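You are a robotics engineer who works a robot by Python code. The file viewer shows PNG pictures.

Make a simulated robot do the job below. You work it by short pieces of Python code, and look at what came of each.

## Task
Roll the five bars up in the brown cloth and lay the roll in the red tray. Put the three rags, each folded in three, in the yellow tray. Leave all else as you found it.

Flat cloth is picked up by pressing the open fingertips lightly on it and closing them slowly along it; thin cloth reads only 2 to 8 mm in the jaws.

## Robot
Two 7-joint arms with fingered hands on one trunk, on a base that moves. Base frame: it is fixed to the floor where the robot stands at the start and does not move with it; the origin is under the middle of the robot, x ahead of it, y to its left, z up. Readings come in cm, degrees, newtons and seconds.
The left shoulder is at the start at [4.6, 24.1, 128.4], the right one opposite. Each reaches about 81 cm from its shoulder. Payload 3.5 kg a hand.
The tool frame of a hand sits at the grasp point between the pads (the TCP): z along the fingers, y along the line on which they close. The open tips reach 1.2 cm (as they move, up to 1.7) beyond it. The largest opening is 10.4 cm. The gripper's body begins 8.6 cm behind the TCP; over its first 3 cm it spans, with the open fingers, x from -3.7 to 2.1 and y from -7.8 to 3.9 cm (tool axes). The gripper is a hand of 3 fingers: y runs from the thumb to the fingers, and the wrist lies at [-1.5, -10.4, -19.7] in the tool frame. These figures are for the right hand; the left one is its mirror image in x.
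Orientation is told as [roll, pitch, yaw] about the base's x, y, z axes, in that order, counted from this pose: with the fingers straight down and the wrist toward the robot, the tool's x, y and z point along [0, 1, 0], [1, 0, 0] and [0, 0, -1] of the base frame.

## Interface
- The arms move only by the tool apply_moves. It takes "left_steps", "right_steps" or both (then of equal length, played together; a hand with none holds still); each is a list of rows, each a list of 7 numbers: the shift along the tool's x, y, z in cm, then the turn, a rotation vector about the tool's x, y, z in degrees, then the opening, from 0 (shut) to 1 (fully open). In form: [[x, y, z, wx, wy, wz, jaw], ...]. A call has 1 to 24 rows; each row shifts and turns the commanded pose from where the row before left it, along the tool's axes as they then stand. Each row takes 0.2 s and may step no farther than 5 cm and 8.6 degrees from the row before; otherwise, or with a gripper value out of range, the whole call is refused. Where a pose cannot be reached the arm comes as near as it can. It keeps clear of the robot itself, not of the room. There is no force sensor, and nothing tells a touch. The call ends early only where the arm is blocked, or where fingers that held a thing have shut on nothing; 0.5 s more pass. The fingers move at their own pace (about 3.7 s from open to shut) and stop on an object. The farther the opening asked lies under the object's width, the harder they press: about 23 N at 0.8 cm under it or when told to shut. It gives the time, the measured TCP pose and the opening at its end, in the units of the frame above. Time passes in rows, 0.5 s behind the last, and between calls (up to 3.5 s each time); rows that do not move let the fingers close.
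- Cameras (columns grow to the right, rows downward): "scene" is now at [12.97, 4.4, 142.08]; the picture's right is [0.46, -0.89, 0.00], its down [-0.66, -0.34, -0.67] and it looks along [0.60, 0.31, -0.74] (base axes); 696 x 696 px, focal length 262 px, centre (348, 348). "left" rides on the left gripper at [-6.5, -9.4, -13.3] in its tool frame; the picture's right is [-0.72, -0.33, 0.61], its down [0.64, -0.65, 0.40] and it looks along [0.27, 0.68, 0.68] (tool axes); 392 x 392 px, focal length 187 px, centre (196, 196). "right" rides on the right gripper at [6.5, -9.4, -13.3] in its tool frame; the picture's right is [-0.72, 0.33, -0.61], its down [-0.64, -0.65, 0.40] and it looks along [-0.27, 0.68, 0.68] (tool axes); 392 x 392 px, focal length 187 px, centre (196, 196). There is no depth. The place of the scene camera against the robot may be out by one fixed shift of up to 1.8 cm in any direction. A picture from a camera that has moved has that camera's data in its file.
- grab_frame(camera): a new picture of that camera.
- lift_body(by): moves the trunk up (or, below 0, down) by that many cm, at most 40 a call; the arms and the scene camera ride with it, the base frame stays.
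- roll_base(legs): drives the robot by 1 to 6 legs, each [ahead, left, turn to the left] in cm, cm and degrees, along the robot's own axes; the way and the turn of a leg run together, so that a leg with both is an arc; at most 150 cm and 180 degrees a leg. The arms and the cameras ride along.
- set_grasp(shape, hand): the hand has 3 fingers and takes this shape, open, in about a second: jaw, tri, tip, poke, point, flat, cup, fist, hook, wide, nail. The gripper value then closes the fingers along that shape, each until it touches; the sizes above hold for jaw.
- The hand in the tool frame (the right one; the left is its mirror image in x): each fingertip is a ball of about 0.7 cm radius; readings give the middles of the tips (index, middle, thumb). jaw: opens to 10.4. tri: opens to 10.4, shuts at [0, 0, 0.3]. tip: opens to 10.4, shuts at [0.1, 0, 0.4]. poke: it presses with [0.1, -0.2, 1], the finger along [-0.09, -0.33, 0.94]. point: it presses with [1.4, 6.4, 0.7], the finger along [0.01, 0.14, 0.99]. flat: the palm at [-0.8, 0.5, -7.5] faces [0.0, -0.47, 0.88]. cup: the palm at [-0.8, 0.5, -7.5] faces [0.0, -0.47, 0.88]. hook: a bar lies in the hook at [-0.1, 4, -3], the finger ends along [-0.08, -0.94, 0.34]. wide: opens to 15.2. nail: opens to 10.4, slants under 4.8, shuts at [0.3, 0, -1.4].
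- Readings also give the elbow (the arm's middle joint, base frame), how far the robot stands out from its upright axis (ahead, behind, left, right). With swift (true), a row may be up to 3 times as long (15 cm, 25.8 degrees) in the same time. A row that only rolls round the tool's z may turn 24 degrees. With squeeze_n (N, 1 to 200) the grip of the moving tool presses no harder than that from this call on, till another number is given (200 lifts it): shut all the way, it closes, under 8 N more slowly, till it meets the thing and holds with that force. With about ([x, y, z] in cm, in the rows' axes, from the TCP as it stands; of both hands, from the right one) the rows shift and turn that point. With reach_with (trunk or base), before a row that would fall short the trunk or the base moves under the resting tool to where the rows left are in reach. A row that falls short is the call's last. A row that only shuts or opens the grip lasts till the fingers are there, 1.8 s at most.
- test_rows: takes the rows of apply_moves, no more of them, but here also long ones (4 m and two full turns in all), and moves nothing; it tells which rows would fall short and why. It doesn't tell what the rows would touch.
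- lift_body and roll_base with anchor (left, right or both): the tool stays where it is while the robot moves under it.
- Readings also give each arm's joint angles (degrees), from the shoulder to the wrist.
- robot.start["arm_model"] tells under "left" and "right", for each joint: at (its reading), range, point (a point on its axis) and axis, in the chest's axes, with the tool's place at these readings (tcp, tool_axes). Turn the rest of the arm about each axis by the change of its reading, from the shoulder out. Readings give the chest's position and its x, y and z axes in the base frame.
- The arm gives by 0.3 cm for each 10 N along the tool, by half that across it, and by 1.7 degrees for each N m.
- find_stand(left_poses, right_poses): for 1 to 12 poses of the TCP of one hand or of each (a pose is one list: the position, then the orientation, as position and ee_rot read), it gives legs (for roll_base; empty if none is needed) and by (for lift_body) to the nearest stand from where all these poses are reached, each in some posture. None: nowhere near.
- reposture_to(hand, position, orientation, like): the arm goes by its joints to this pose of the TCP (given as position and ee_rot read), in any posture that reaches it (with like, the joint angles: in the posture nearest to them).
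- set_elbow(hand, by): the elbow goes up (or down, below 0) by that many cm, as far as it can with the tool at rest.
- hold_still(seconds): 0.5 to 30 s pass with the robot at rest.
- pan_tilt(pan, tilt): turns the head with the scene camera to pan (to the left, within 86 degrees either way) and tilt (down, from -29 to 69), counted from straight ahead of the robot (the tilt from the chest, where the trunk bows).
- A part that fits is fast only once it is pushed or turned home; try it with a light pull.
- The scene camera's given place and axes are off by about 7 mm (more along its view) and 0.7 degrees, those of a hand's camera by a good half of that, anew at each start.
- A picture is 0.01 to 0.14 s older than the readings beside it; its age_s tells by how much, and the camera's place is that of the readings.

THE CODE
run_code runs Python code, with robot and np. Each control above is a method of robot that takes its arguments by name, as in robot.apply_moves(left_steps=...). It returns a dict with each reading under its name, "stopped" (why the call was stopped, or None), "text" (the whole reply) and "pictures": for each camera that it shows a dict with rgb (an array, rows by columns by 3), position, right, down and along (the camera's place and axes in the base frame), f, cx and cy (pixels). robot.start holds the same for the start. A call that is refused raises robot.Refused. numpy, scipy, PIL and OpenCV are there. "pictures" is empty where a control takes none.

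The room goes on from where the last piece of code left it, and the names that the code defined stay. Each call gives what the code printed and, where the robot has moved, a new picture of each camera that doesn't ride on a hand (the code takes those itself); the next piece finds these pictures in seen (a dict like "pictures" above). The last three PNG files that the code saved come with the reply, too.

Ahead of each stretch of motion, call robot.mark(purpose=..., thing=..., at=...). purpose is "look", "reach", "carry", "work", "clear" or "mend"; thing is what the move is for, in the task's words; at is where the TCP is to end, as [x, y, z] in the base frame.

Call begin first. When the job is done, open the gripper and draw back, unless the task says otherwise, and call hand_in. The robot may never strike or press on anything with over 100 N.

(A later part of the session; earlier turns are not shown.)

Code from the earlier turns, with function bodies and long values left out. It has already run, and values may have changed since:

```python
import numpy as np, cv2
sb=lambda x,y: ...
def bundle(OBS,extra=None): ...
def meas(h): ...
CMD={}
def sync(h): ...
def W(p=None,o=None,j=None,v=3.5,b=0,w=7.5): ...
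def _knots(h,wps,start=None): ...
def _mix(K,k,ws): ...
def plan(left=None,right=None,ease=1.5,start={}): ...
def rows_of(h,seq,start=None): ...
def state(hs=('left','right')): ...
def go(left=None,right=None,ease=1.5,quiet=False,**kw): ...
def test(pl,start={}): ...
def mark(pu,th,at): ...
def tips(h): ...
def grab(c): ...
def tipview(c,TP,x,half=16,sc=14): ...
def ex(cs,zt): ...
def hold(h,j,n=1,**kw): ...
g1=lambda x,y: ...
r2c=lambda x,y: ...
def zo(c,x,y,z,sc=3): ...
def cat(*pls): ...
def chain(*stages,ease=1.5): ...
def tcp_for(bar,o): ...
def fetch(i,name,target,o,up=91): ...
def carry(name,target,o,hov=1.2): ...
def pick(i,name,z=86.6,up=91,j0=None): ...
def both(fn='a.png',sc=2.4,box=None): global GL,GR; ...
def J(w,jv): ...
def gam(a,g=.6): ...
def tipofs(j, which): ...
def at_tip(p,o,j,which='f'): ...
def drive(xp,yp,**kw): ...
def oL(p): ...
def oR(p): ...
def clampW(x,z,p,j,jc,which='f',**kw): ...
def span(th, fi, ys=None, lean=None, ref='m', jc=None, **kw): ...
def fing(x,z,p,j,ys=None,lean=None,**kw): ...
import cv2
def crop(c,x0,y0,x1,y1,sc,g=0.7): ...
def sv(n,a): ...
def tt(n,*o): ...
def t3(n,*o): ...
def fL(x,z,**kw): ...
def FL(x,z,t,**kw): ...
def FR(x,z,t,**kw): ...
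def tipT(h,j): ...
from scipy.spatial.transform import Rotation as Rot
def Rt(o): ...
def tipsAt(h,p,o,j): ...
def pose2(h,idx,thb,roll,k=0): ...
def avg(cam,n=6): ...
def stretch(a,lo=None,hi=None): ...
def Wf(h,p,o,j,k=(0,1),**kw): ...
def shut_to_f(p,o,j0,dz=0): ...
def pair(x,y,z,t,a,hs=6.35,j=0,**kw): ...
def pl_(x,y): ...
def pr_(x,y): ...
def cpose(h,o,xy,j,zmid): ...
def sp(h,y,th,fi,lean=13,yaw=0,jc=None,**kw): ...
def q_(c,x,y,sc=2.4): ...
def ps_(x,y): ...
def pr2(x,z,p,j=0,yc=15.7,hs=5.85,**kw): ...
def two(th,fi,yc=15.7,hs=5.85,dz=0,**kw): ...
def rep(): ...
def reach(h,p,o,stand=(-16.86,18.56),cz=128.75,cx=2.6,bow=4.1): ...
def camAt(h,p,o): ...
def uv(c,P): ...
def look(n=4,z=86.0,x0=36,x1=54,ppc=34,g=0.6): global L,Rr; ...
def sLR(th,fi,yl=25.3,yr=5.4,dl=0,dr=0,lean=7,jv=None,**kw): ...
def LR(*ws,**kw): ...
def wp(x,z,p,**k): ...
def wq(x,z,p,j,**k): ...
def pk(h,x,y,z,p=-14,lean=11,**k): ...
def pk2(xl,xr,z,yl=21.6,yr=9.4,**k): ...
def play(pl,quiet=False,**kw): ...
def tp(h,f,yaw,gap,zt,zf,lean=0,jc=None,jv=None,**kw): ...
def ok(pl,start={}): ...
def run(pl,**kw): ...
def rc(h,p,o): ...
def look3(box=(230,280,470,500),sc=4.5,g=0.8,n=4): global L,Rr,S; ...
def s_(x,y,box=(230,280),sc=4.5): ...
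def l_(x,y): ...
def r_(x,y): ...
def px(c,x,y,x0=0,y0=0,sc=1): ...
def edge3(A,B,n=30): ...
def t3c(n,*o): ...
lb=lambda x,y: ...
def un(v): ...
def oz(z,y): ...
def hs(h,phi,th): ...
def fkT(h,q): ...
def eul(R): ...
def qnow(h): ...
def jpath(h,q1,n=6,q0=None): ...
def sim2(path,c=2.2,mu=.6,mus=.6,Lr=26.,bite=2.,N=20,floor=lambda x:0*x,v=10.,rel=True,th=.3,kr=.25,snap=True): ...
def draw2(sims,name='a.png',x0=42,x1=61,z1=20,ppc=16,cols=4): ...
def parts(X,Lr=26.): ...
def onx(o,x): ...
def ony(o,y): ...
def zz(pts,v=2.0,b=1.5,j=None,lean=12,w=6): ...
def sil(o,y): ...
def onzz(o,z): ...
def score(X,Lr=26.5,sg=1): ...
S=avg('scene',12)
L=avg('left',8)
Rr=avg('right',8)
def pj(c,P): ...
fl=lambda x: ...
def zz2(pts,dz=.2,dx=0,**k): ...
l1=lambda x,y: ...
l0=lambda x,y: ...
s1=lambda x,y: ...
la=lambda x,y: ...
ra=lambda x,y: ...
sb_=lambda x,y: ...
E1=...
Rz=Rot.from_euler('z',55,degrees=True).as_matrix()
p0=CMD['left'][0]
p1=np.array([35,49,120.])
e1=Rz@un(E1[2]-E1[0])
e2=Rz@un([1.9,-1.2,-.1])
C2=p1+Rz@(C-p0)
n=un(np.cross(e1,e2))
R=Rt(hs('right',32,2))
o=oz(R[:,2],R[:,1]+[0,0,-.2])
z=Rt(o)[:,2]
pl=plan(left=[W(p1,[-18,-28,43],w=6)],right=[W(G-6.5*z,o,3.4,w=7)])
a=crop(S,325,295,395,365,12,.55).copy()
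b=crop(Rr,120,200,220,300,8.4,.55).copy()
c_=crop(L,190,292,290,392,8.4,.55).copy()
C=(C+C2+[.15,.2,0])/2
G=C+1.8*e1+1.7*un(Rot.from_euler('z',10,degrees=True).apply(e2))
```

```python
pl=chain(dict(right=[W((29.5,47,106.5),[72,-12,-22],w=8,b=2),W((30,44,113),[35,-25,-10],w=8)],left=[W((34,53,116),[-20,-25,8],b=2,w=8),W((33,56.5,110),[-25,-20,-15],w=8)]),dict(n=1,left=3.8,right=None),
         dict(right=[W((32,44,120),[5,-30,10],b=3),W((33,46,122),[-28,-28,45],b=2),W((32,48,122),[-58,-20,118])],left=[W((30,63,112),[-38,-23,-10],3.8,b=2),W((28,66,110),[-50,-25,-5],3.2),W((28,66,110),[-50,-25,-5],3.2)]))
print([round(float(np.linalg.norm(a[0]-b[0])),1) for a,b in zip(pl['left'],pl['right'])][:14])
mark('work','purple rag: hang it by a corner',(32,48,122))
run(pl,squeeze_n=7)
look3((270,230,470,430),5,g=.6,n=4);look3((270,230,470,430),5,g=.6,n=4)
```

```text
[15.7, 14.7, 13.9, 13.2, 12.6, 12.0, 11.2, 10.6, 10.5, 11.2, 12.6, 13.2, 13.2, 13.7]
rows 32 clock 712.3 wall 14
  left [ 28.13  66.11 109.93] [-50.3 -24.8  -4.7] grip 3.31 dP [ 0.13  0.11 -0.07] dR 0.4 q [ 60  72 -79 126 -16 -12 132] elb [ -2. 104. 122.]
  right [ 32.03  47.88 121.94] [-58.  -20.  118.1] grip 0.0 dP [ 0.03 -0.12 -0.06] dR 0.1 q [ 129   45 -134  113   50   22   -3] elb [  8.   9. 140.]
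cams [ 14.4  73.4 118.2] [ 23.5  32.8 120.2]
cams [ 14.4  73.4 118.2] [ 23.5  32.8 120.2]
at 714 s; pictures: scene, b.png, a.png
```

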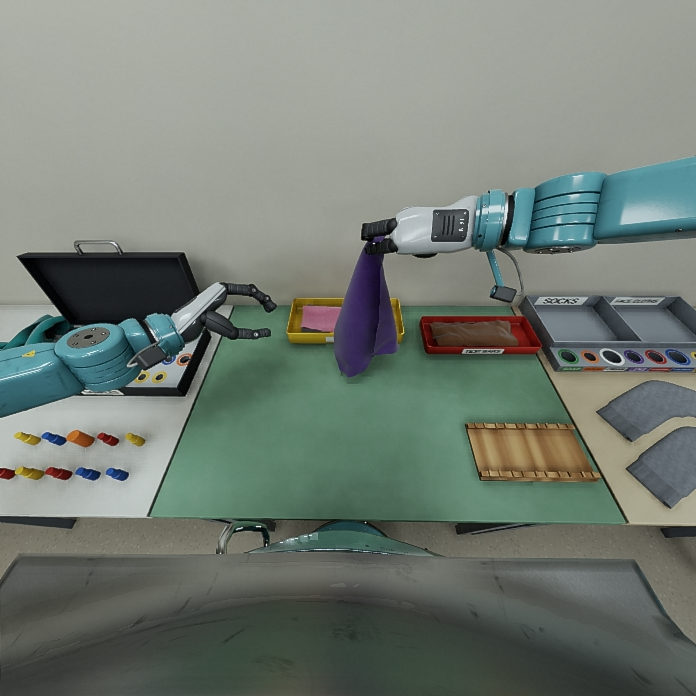

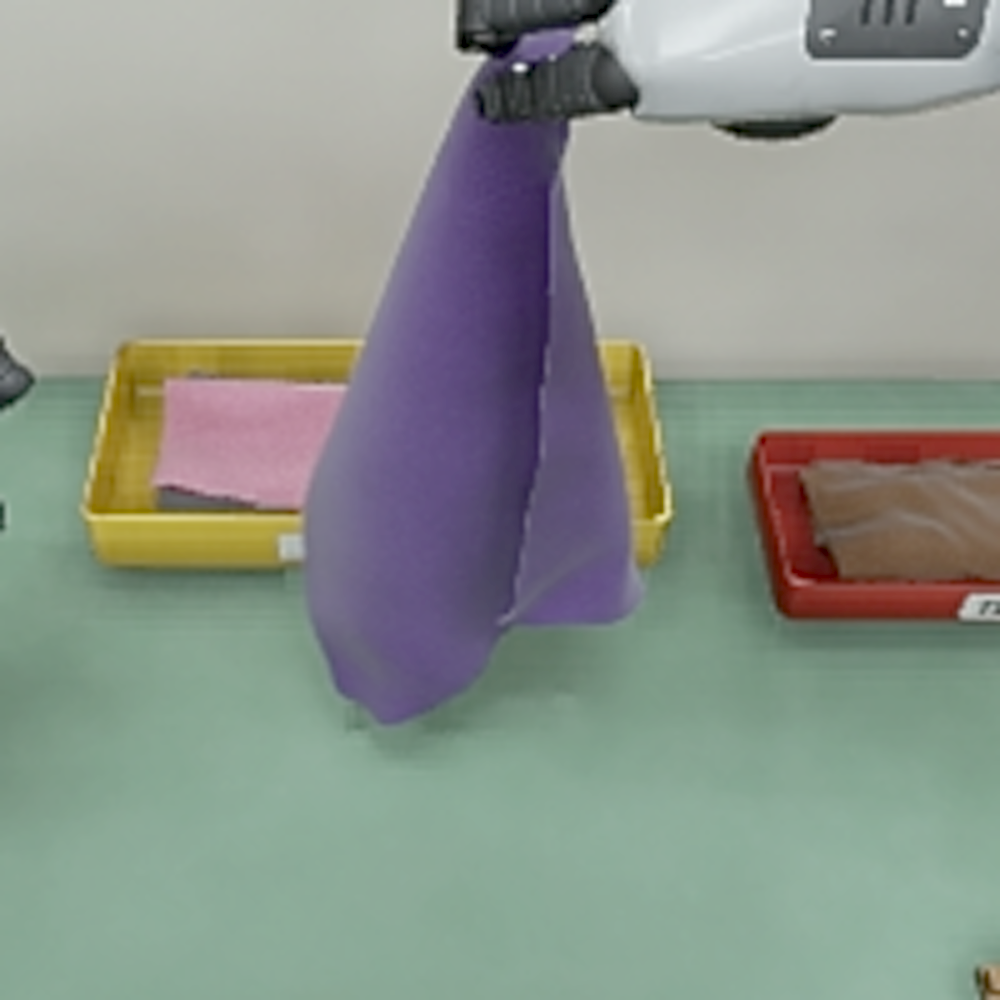

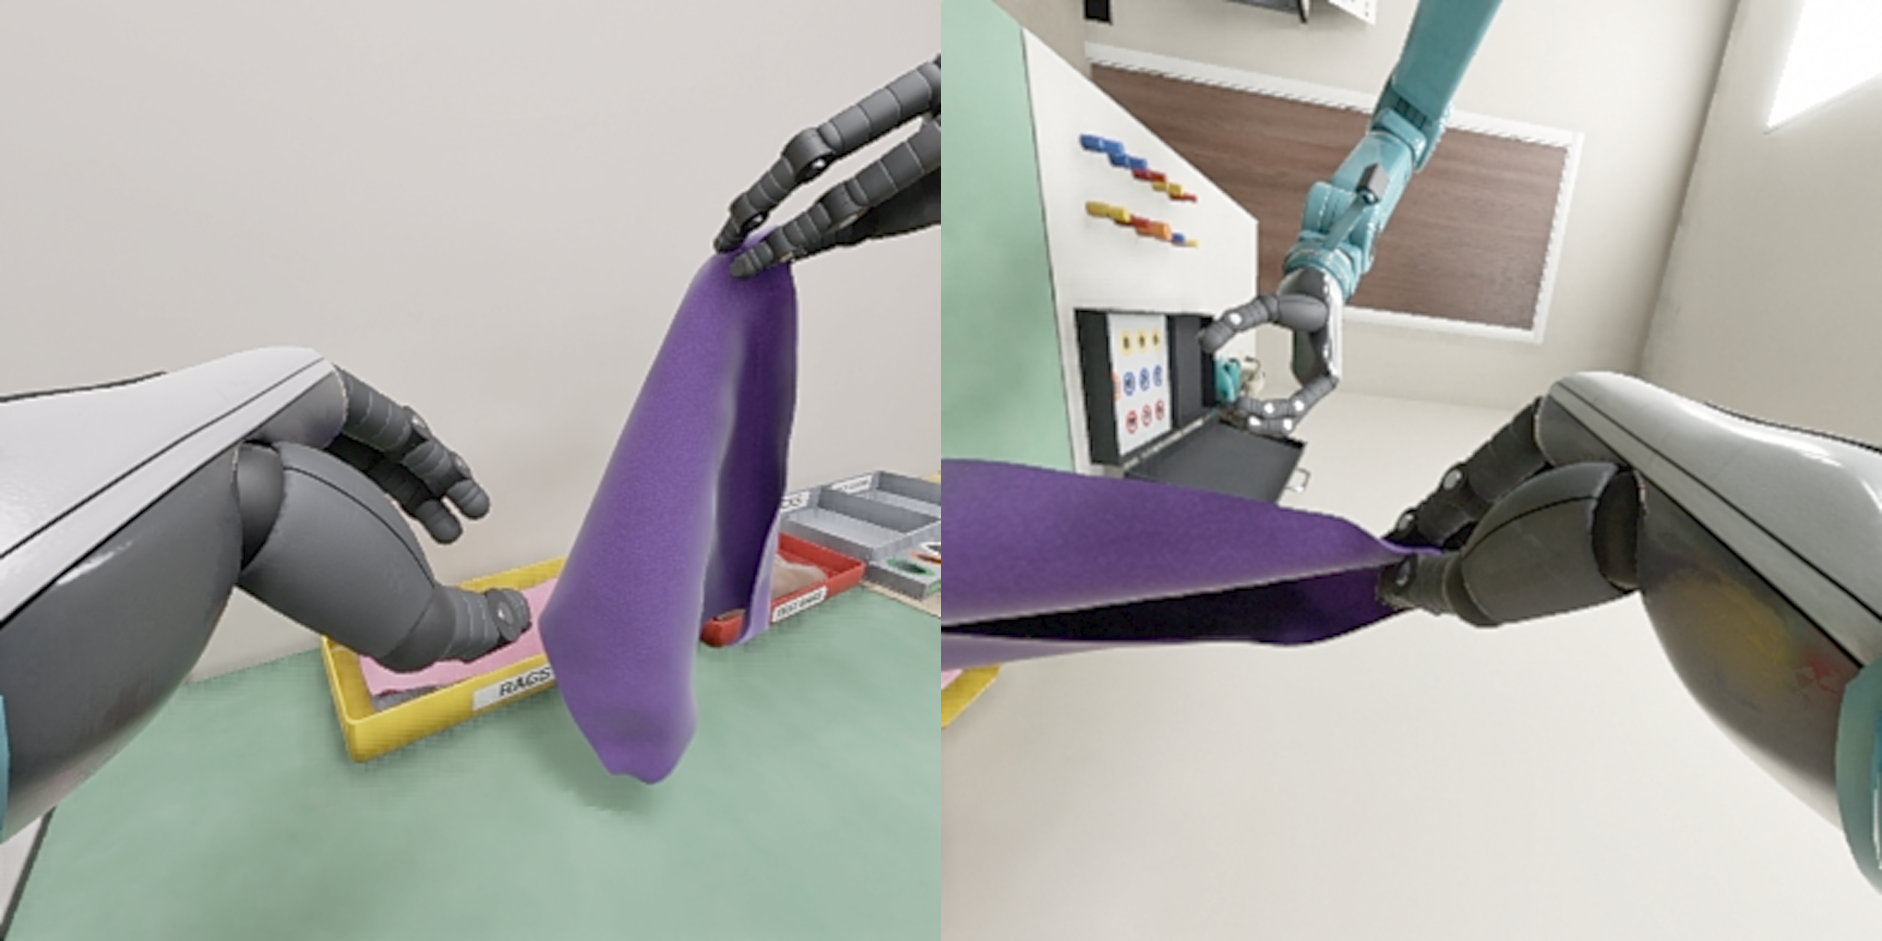

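```python
look3((270,230,470,430),5,g=.6,n=6)
sv('a.png',crop(L,265,190,345,290,10,.6));sv('b.png',crop(S,345,305,410,375,14,.6))
```

```text
cams [ 14.4  73.4 118.2] [ 23.5  32.8 120.2]
at 718 s; pictures: a.png, b.png
```

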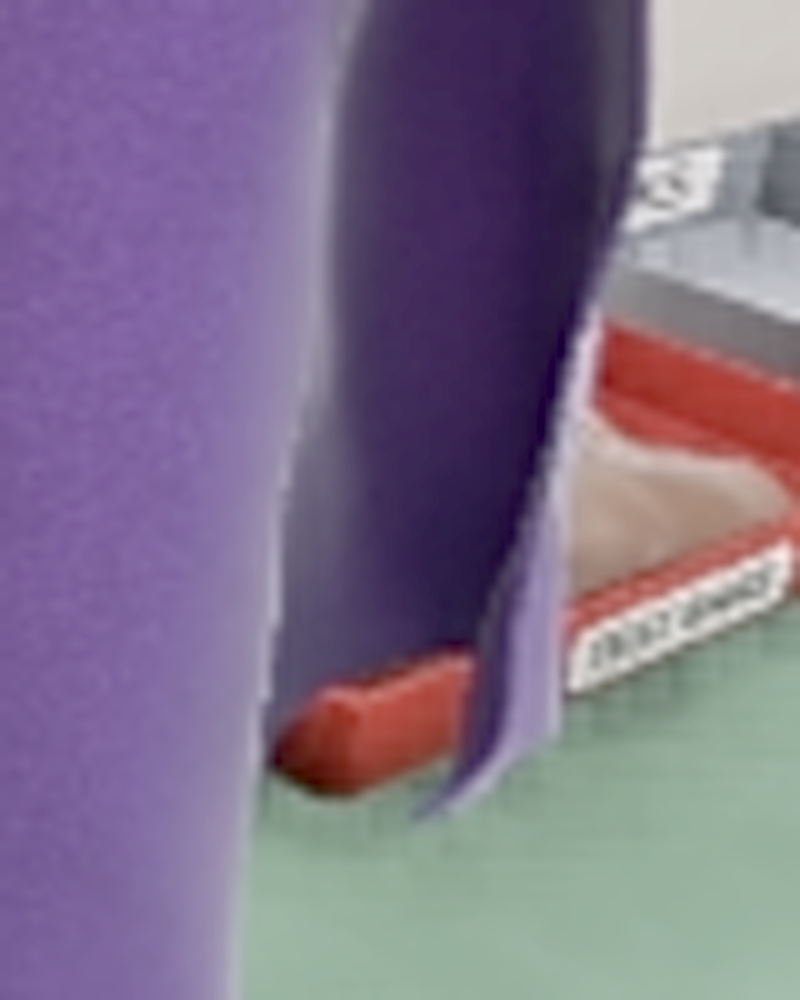

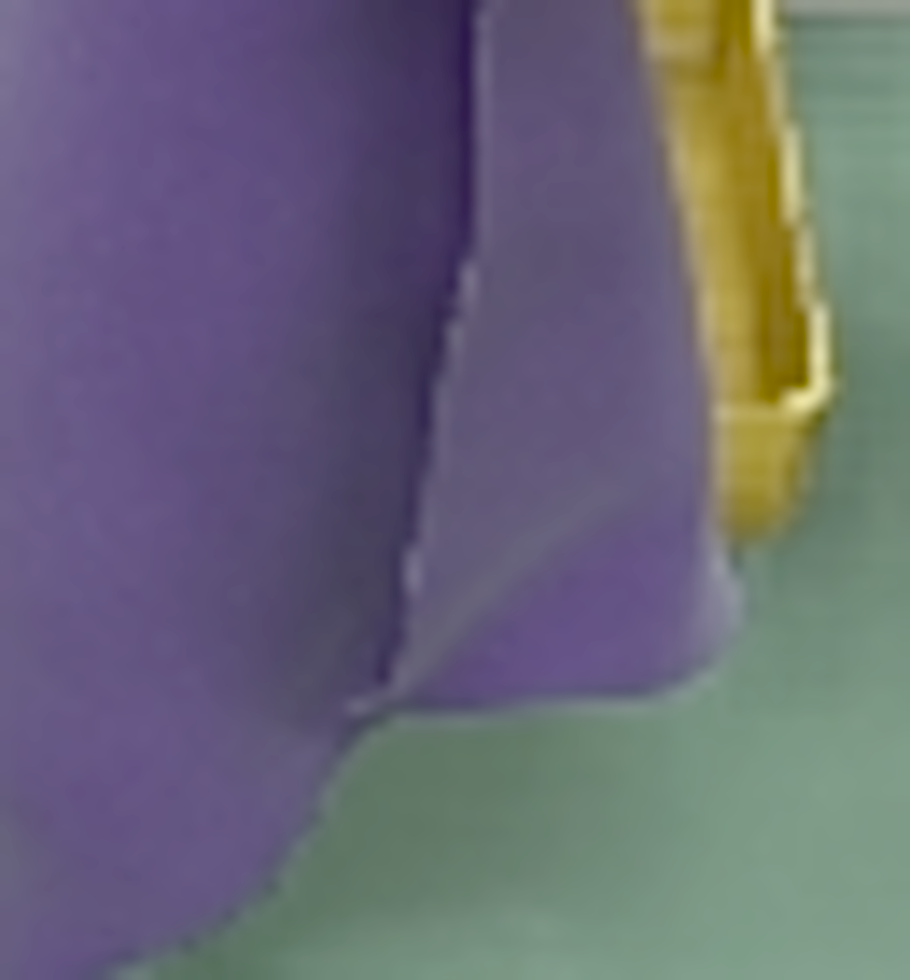

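```python
la=lambda x,y:px(L,x,y,265,190,10); sb_=lambda x,y:px(S,x,y,345,305,14)
C=t3c('tip',la(415,822),sb_(345,712))
print('top edge');E1=edge3([la(415,822),la(458,765),la(475,680),la(485,610),la(525,510),la(565,370),la(625,200)],[sb_(345,712),sb_(385,690),sb_(408,620),sb_(412,540),sb_(435,400),sb_(470,260),sb_(480,20)])
print('side edge');E2=edge3([la(415,822),la(470,800),la(515,765),la(557,738),la(565,680)],[sb_(345,712),sb_(400,712),sb_(500,708),sb_(650,698),sb_(715,665),sb_(742,600)])
print('bulge');edge3([la(235,990),la(250,800),la(275,580),la(310,400)],[sb_(250,920),sb_(230,700),sb_(270,500),sb_(310,300),sb_(340,100)]);
for u in [(235,990),(255,760),(275,580)]: print([onzz(la(*u),z).round(1).tolist() for z in(98,100,102)])
print([onzz(sb_(*u),z).round(1).tolist() for u in[(345,740),(300,850)] for z in(93,96)])
```

```text
tip [28.82 47.3  98.41] [0.02, 0.02]
top edge
[28.8 47.3 98.4] 0.02
[28.7 46.7 99.3] 0.01
[ 28.8  46.5 100.7] 0.01
[ 28.9  46.5 101.9] 0.0
[ 28.6  46.6 103.7] 0.01
[ 28.6  46.5 106. ] 0.01
[ 28.4  46.3 108.6] 0.01
side edge
[28.8 47.3 98.4] 0.02
[28.1 47.4 99.4] 0.03
[28.9 44.7 98.5] 0.0
[29.1 43.4 98.4] 0.0
[30.  41.5 98.3] 0.01
bulge
[30.1 48.8 94.7] 0.0
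[30.5 48.8 98.1] 0.0
[ 31.   48.4 101.7] 0.01
[ 31.1  48.1 104.6] 0.0
[[28.0, 52.2, 98.0], [26.7, 54.3, 100.0], [25.4, 56.4, 102.0]]
[[31.2, 47.7, 98.0], [29.6, 50.3, 100.0], [27.9, 52.8, 102.0]]
[[34.6, 42.8, 98.0], [32.6, 45.9, 100.0], [30.7, 48.9, 102.0]]
[[32.2, 46.9, 93.0], [30.1, 47.1, 96.0], [30.0, 47.7, 93.0], [28.0, 47.9, 96.0]]
at 718 s; pictures: none, as the robot has not moved
```

```python
G=np.array([29.05,44.9,100.4]);o=hs('left',-60,-5);R=Rt(o);y,z=R[:,1],R[:,2];Gp=G-.05*y
print(tipsAt('left',Gp,o,2.8).round(1).tolist(),tipsAt('left',Gp-2.5*z,o,2.8).round(1).tolist())
pl=plan(left=[W(Gp-8*z,o,2.8,b=3,w=8),W(Gp,o,2.8,v=1.8)])
mark('reach','purple rag second corner',Gp)
run(pl,squeeze_n=7)
look3((310,280,430,400),8,g=.6,n=4)
```

```text
[[31.0, 45.6, 101.0], [31.0, 45.7, 99.3], [27.3, 43.5, 100.4]] [[29.8, 47.7, 101.2], [29.7, 47.8, 99.5], [26.1, 45.7, 100.6]]
rows 12 clock 720.4 wall 4
  left [ 29.15  44.98 100.42] [-85.2  -0.1  30. ] grip 2.92 dP [0.15 0.1  0.02] dR 0.2 q [  8   7 -48 102 -56 -29 150] elb [-8. 78. 99.]
cams [ 14.6  51.3 108. ] [ 23.5  32.8 120.2]
at 721 s; pictures: scene, b.png, a.png
```

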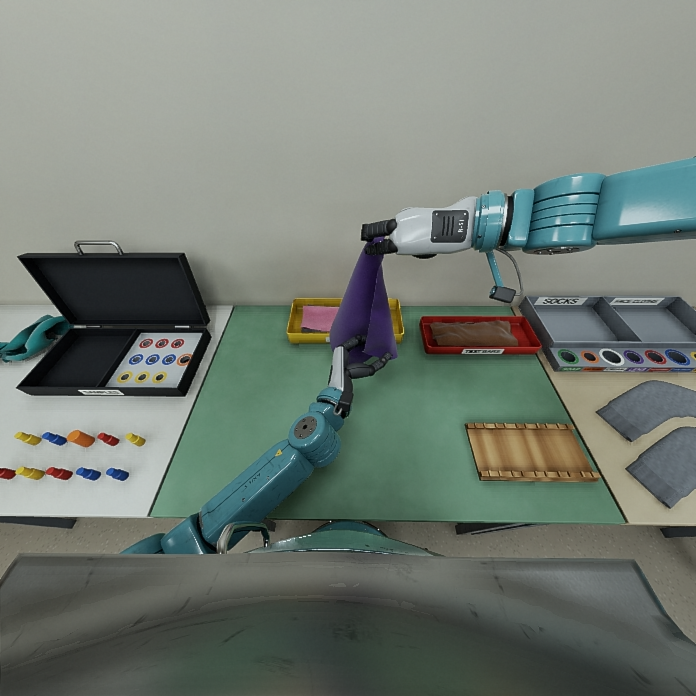

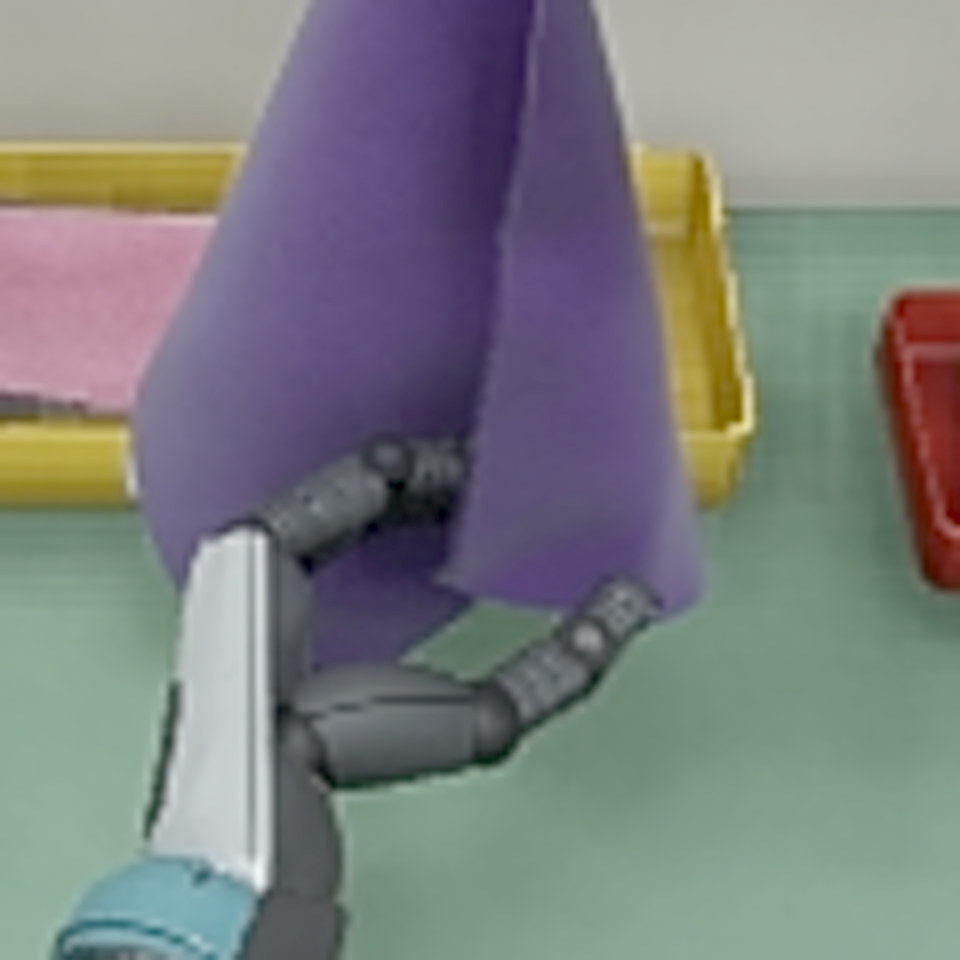

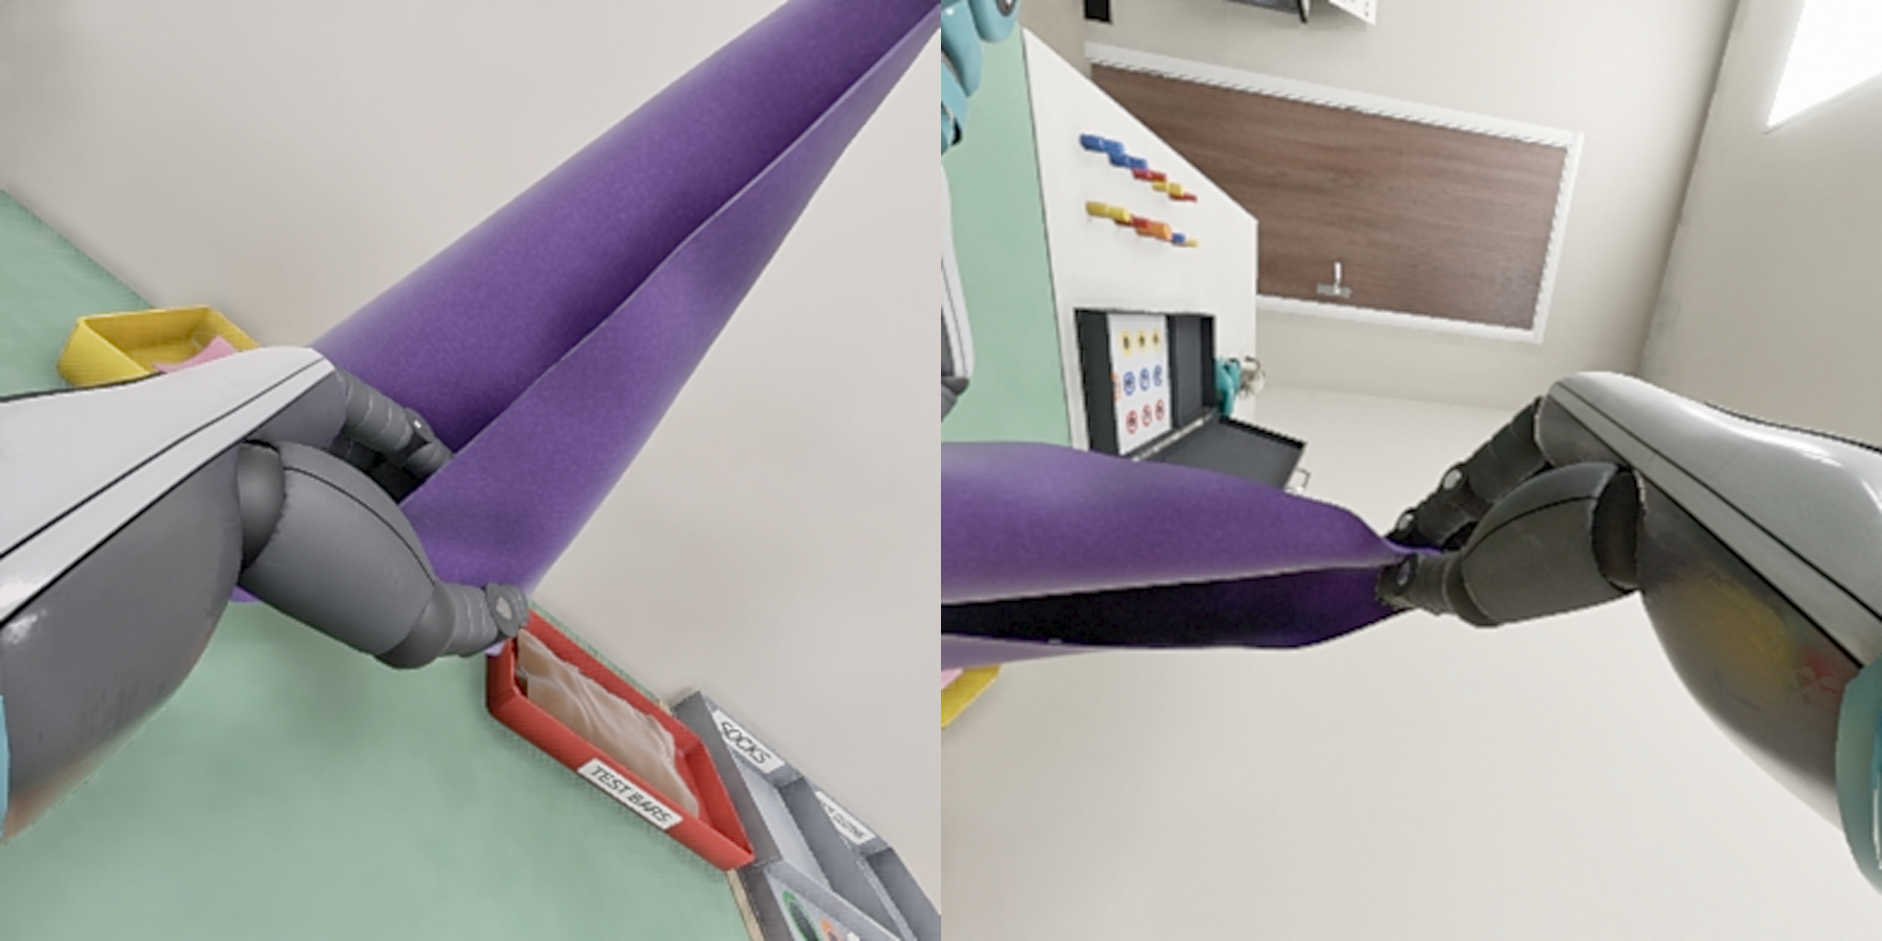

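```python
p=CMD['left'][0]
play(chain(dict(left=[W(p-.4*z,None,1.8,v=1)],ease=.5),dict(n=1,left=0)),squeeze_n=7);rep()
look3((310,280,430,400),8,g=.6,n=4)
print(np.linalg.norm(meas('left')[0]-meas('right')[0]))
```

```text
rows 4 clock 726.5 wall 8
  left [ 29.    45.33 100.44] [-85.2  -0.1  30. ] grip 0.0 dP [0.19 0.11 0.01] dR 0.2 q [  8   7 -48 102 -56 -29 150] elb [-9. 78. 99.]
left tips [[29.48, 45.11, 101.06], [29.33, 45.17, 99.34], [28.4, 44.6, 100.44]] defl [[-0.05, -0.39, -0.01], [-0.03, -0.5, 0.01], [-0.03, -0.13, -0.01]]
right tips [[31.71, 48.38, 121.27], [32.85, 48.38, 122.73], [32.56, 47.54, 121.65]] defl [[0.1, -0.38, -0.01], [-0.05, -0.38, 0.02], [-0.12, 0.13, -0.07]]
cams [ 14.4  51.6 108. ] [ 23.5  32.8 120.2]
21.82562942964075
at 727 s; pictures: scene, b.png, a.png
```

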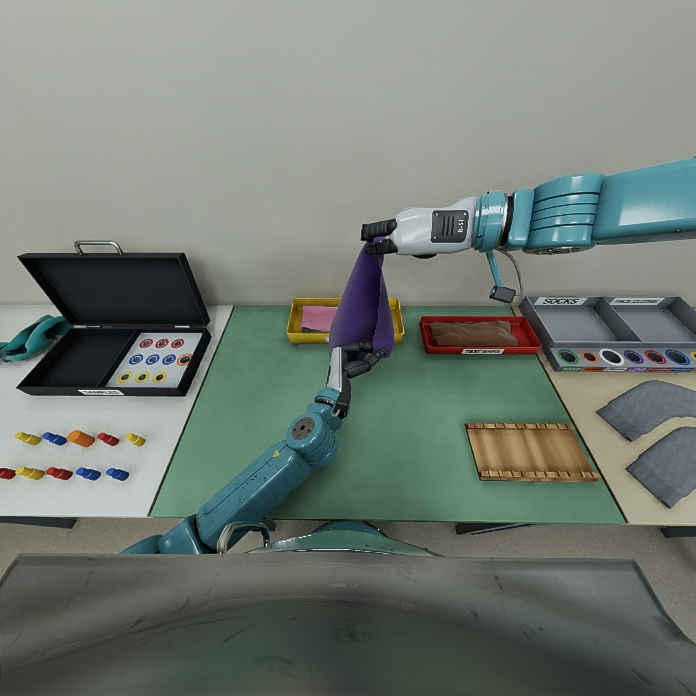

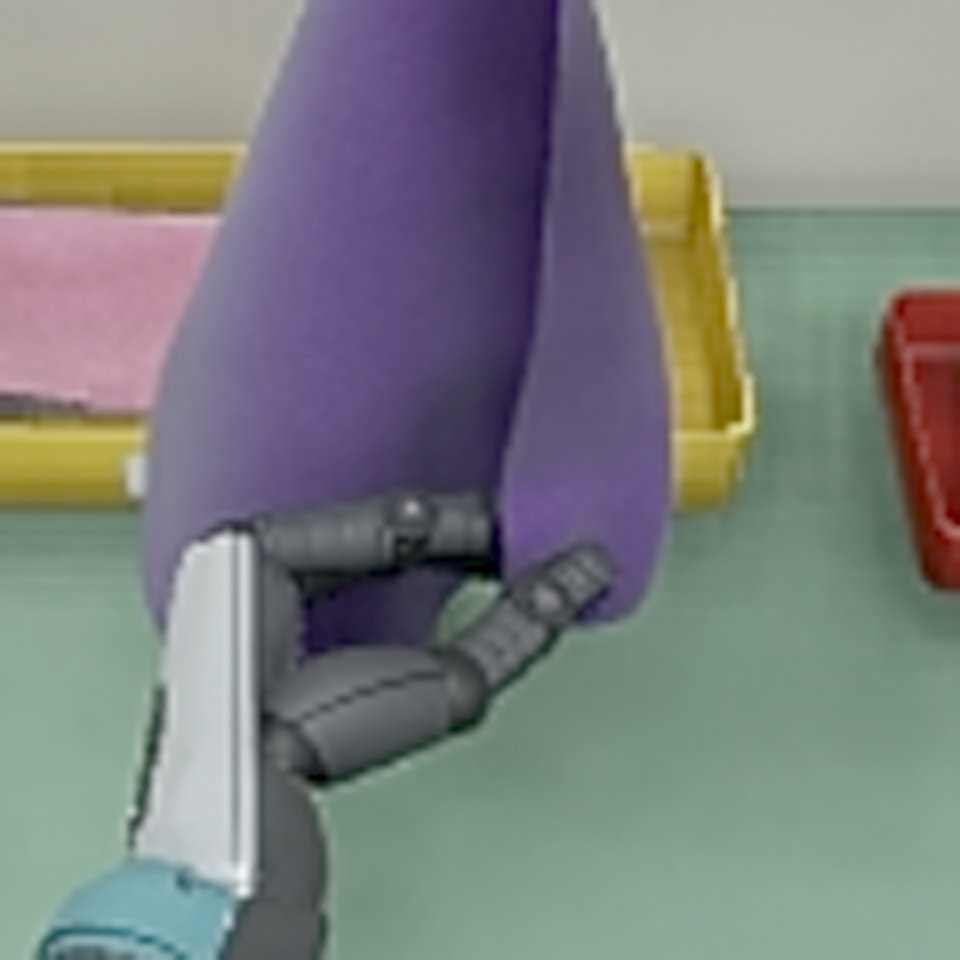

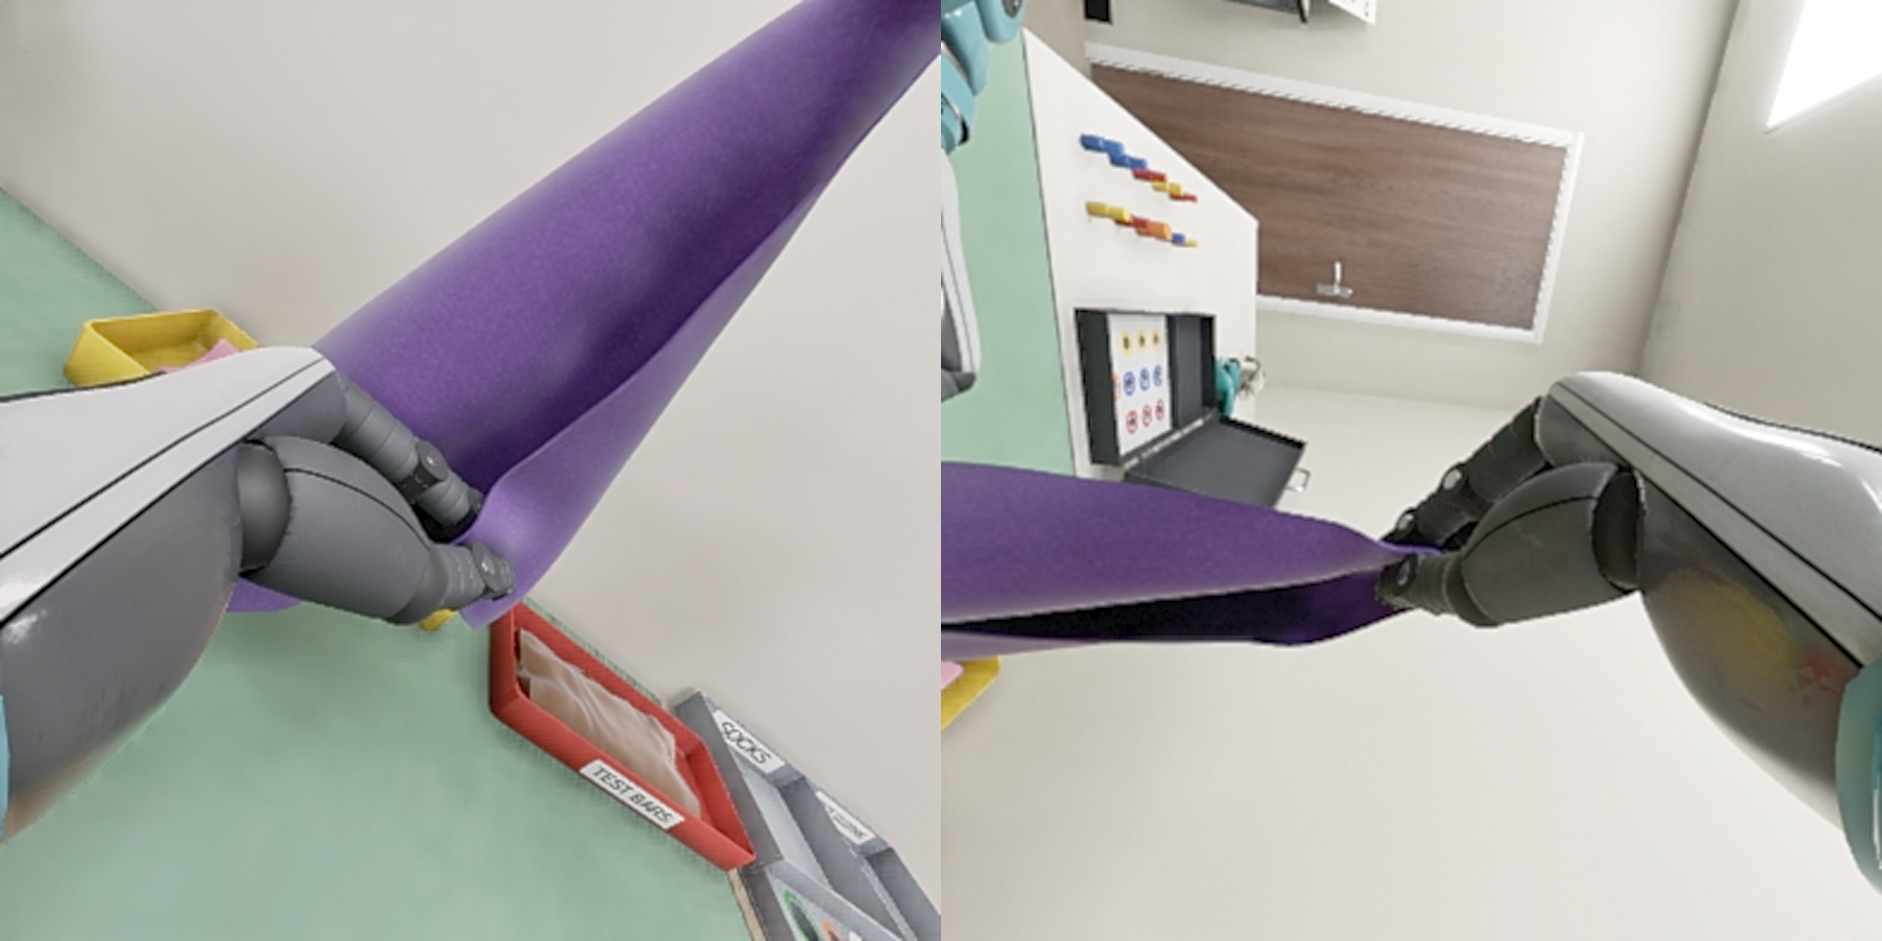

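```python
YC,HW=52.8,10.8
pl=plan(left=[W((33,57,106),[-55,-15,10],b=4),W((38,YC+HW,115.5),[-12,-24,0])],right=[W((35,44,119.5),[-25,-28,55],b=4),W((38,YC-HW,115.5),[12,-24,0])])
print([round(float(np.linalg.norm(a[0]-b[0])),1) for a,b in zip(pl['left'],pl['right'])])
mark('work','purple rag: spread it',(38,YC,115.5))
run(pl,squeeze_n=7)
look3((250,220,450,420),5,g=.65,n=4);look3((250,220,450,420),5,g=.65,n=3)
```

```text
[21.6, 20.4, 19.5, 18.8, 18.3, 18.1, 18.1, 18.1, 18.2, 18.2, 18.3, 18.6, 19.2, 20.1, 21.2, 21.6]
rows 16 clock 730.5 wall 7
  left [ 38.1   63.81 115.36] [-12.2 -23.9   0.2] grip 0.0 dP [ 0.1   0.21 -0.14] dR 0.2 q [ 80  43 -74 120  28 -72  80] elb [ 11.  95. 124.]
  right [ 37.99  41.93 115.4 ] [ 11.9 -24.1  -0.3] grip 0.0 dP [-0.01 -0.07 -0.1 ] dR 0.4 q [ 72  39 -65 120  25 -78  75] elb [ 11.  11. 120.]
cams [ 23.6  60.2 124.6] [ 23.6  45.7 124.7]
cams [ 23.6  60.3 124.6] [ 23.6  45.7 124.7]
at 732 s; pictures: scene, b.png, a.png
```

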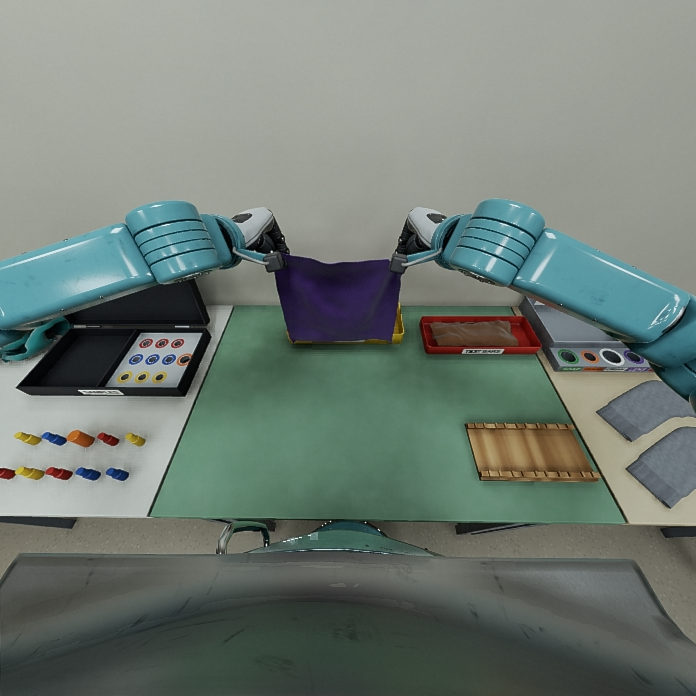

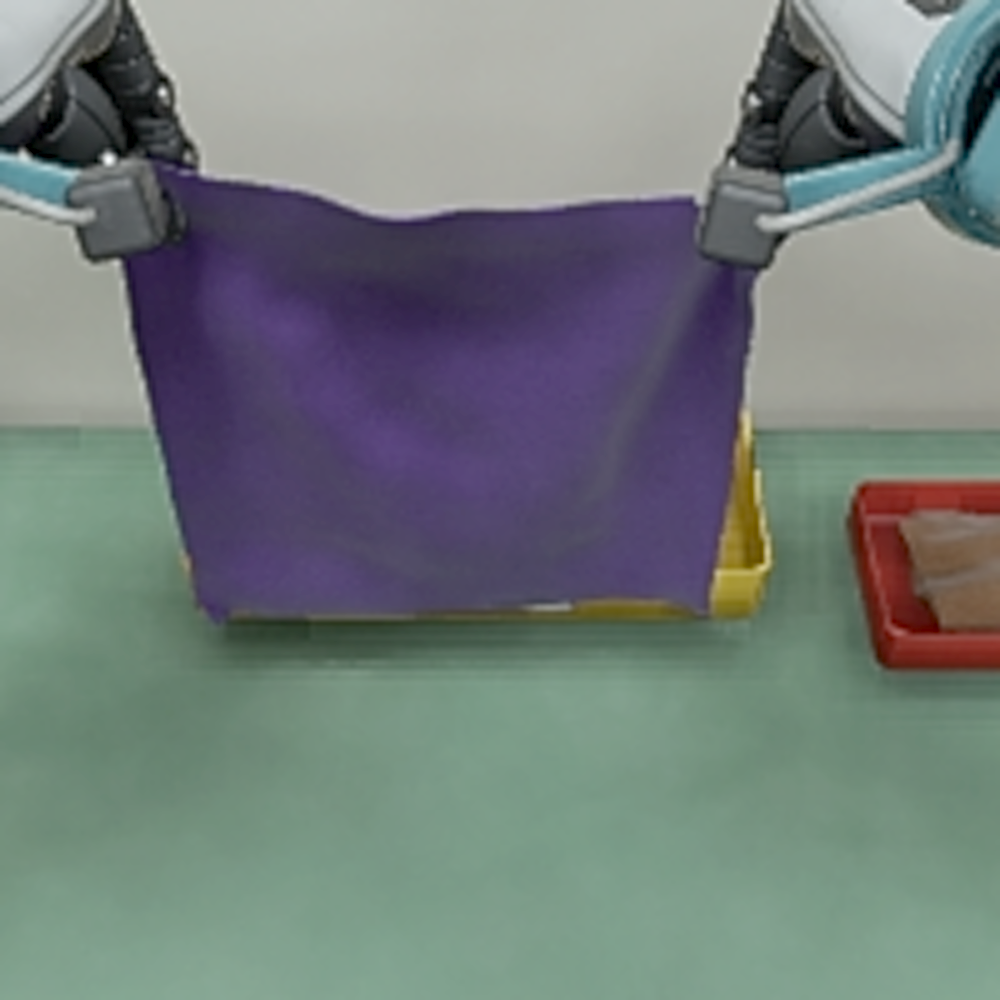

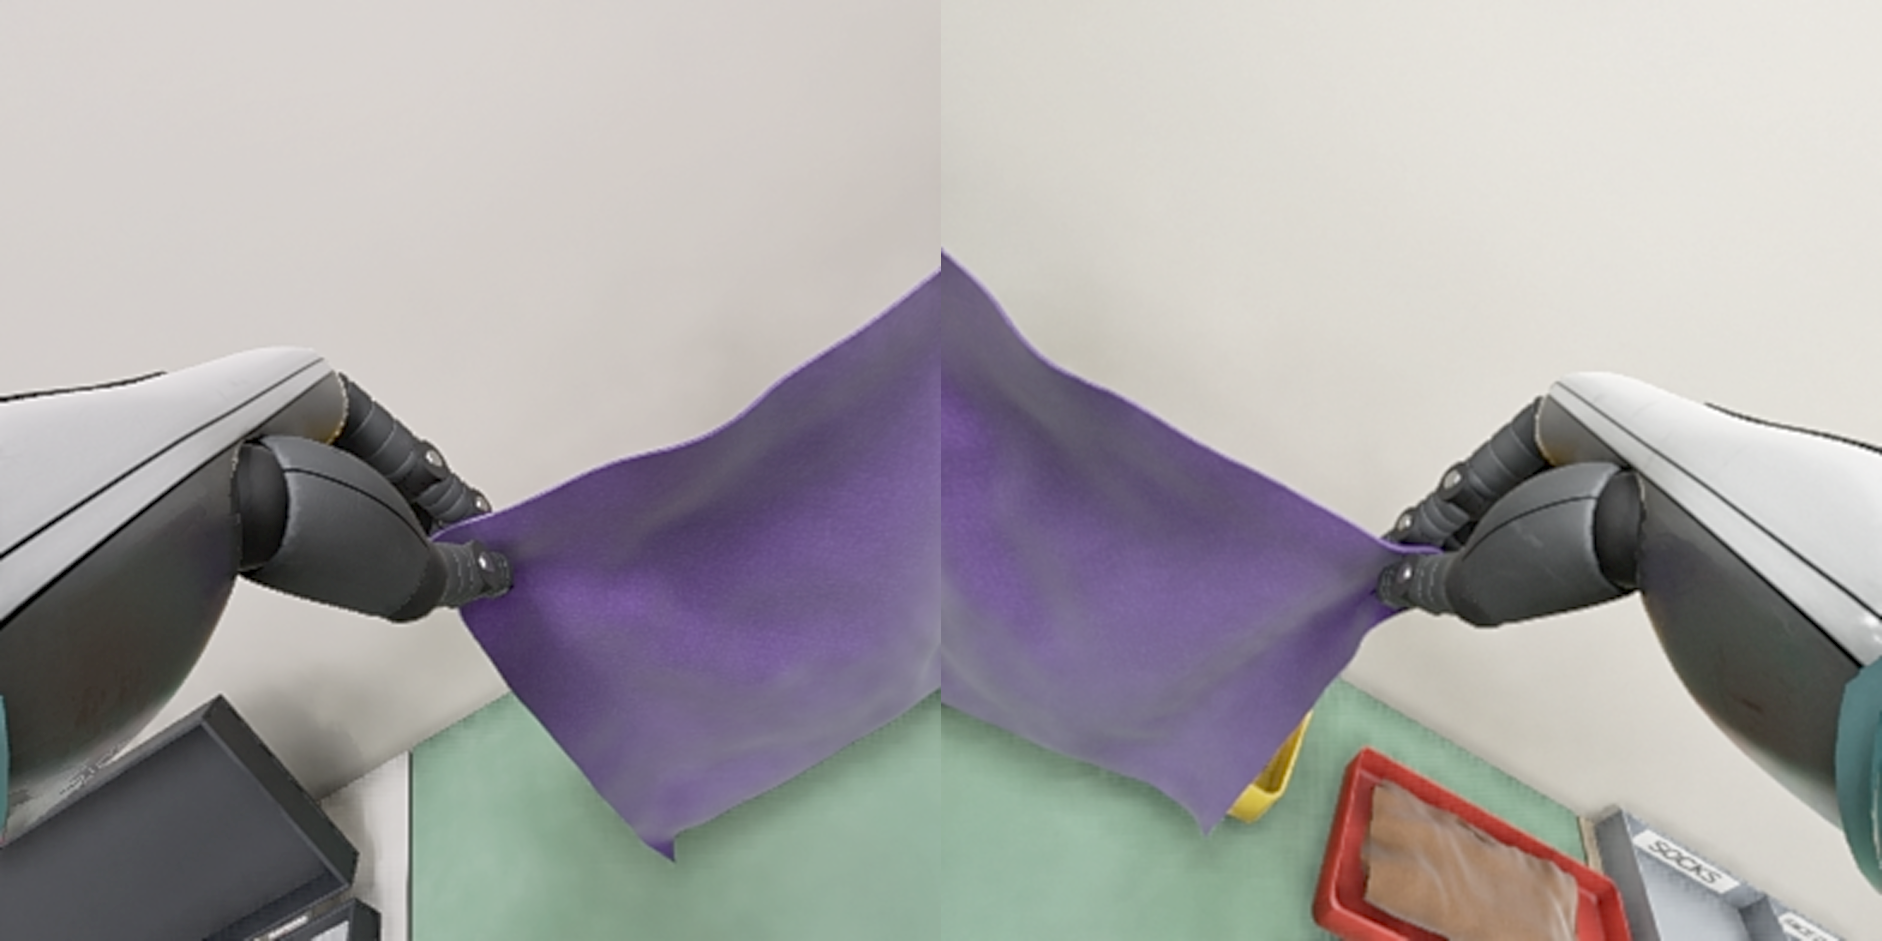

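```python
import time,inspect
rep()
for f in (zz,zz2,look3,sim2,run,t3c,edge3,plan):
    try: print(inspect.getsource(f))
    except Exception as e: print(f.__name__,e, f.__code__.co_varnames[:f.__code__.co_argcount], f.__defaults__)
look3((250,220,450,420),5)
```

```text
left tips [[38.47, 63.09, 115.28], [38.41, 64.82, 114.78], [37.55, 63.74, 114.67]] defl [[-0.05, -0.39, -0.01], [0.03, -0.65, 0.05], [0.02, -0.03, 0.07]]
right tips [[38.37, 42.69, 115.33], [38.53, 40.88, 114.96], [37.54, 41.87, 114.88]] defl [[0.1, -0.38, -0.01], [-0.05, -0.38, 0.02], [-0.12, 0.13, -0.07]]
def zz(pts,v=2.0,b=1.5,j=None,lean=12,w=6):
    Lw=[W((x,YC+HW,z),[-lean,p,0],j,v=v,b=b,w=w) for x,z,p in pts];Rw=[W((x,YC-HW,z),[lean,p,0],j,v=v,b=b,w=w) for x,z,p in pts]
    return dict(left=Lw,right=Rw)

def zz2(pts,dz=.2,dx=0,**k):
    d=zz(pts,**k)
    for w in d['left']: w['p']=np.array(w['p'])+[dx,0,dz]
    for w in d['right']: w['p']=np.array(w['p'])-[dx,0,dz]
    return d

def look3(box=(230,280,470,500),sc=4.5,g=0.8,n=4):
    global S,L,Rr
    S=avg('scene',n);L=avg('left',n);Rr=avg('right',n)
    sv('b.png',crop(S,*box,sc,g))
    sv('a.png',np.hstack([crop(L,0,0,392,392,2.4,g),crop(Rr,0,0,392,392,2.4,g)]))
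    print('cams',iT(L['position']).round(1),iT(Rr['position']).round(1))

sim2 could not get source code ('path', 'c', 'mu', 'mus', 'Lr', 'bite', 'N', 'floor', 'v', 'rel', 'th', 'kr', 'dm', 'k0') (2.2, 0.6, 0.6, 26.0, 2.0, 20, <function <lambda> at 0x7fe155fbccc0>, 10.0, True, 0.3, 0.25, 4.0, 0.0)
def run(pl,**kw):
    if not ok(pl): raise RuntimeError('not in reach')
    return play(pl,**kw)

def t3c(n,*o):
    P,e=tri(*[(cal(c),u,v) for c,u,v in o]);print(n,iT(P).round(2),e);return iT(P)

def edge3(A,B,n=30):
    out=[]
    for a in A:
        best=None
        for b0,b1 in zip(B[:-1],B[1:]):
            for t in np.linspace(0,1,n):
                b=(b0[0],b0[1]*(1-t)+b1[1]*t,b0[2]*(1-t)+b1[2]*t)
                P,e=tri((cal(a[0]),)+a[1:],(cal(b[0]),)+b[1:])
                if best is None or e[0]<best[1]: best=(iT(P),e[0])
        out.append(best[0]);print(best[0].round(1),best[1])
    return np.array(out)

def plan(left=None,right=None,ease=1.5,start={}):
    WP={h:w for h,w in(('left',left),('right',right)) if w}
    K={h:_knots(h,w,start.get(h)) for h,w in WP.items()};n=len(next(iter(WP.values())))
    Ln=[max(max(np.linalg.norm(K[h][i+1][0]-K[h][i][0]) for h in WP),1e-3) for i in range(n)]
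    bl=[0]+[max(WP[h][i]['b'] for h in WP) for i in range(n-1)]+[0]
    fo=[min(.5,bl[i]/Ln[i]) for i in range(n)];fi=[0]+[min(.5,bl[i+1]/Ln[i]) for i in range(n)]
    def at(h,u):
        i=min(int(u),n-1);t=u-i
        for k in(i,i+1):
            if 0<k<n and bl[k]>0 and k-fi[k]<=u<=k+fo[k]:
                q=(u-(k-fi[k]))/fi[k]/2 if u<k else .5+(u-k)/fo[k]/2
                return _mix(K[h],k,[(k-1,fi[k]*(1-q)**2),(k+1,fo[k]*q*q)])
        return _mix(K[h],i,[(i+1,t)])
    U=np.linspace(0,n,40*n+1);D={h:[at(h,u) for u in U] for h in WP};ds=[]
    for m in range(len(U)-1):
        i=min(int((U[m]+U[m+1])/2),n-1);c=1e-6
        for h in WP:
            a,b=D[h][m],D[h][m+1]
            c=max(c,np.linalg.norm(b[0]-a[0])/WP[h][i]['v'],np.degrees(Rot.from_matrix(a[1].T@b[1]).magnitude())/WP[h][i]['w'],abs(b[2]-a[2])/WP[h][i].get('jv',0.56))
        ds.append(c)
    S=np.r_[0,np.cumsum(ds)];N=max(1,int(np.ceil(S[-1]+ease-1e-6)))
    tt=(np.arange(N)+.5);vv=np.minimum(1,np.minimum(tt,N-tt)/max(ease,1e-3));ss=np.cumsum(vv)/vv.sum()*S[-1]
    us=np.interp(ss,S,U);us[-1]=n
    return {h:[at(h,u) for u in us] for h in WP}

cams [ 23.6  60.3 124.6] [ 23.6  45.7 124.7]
at 736 s; pictures: b.png, a.png
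```

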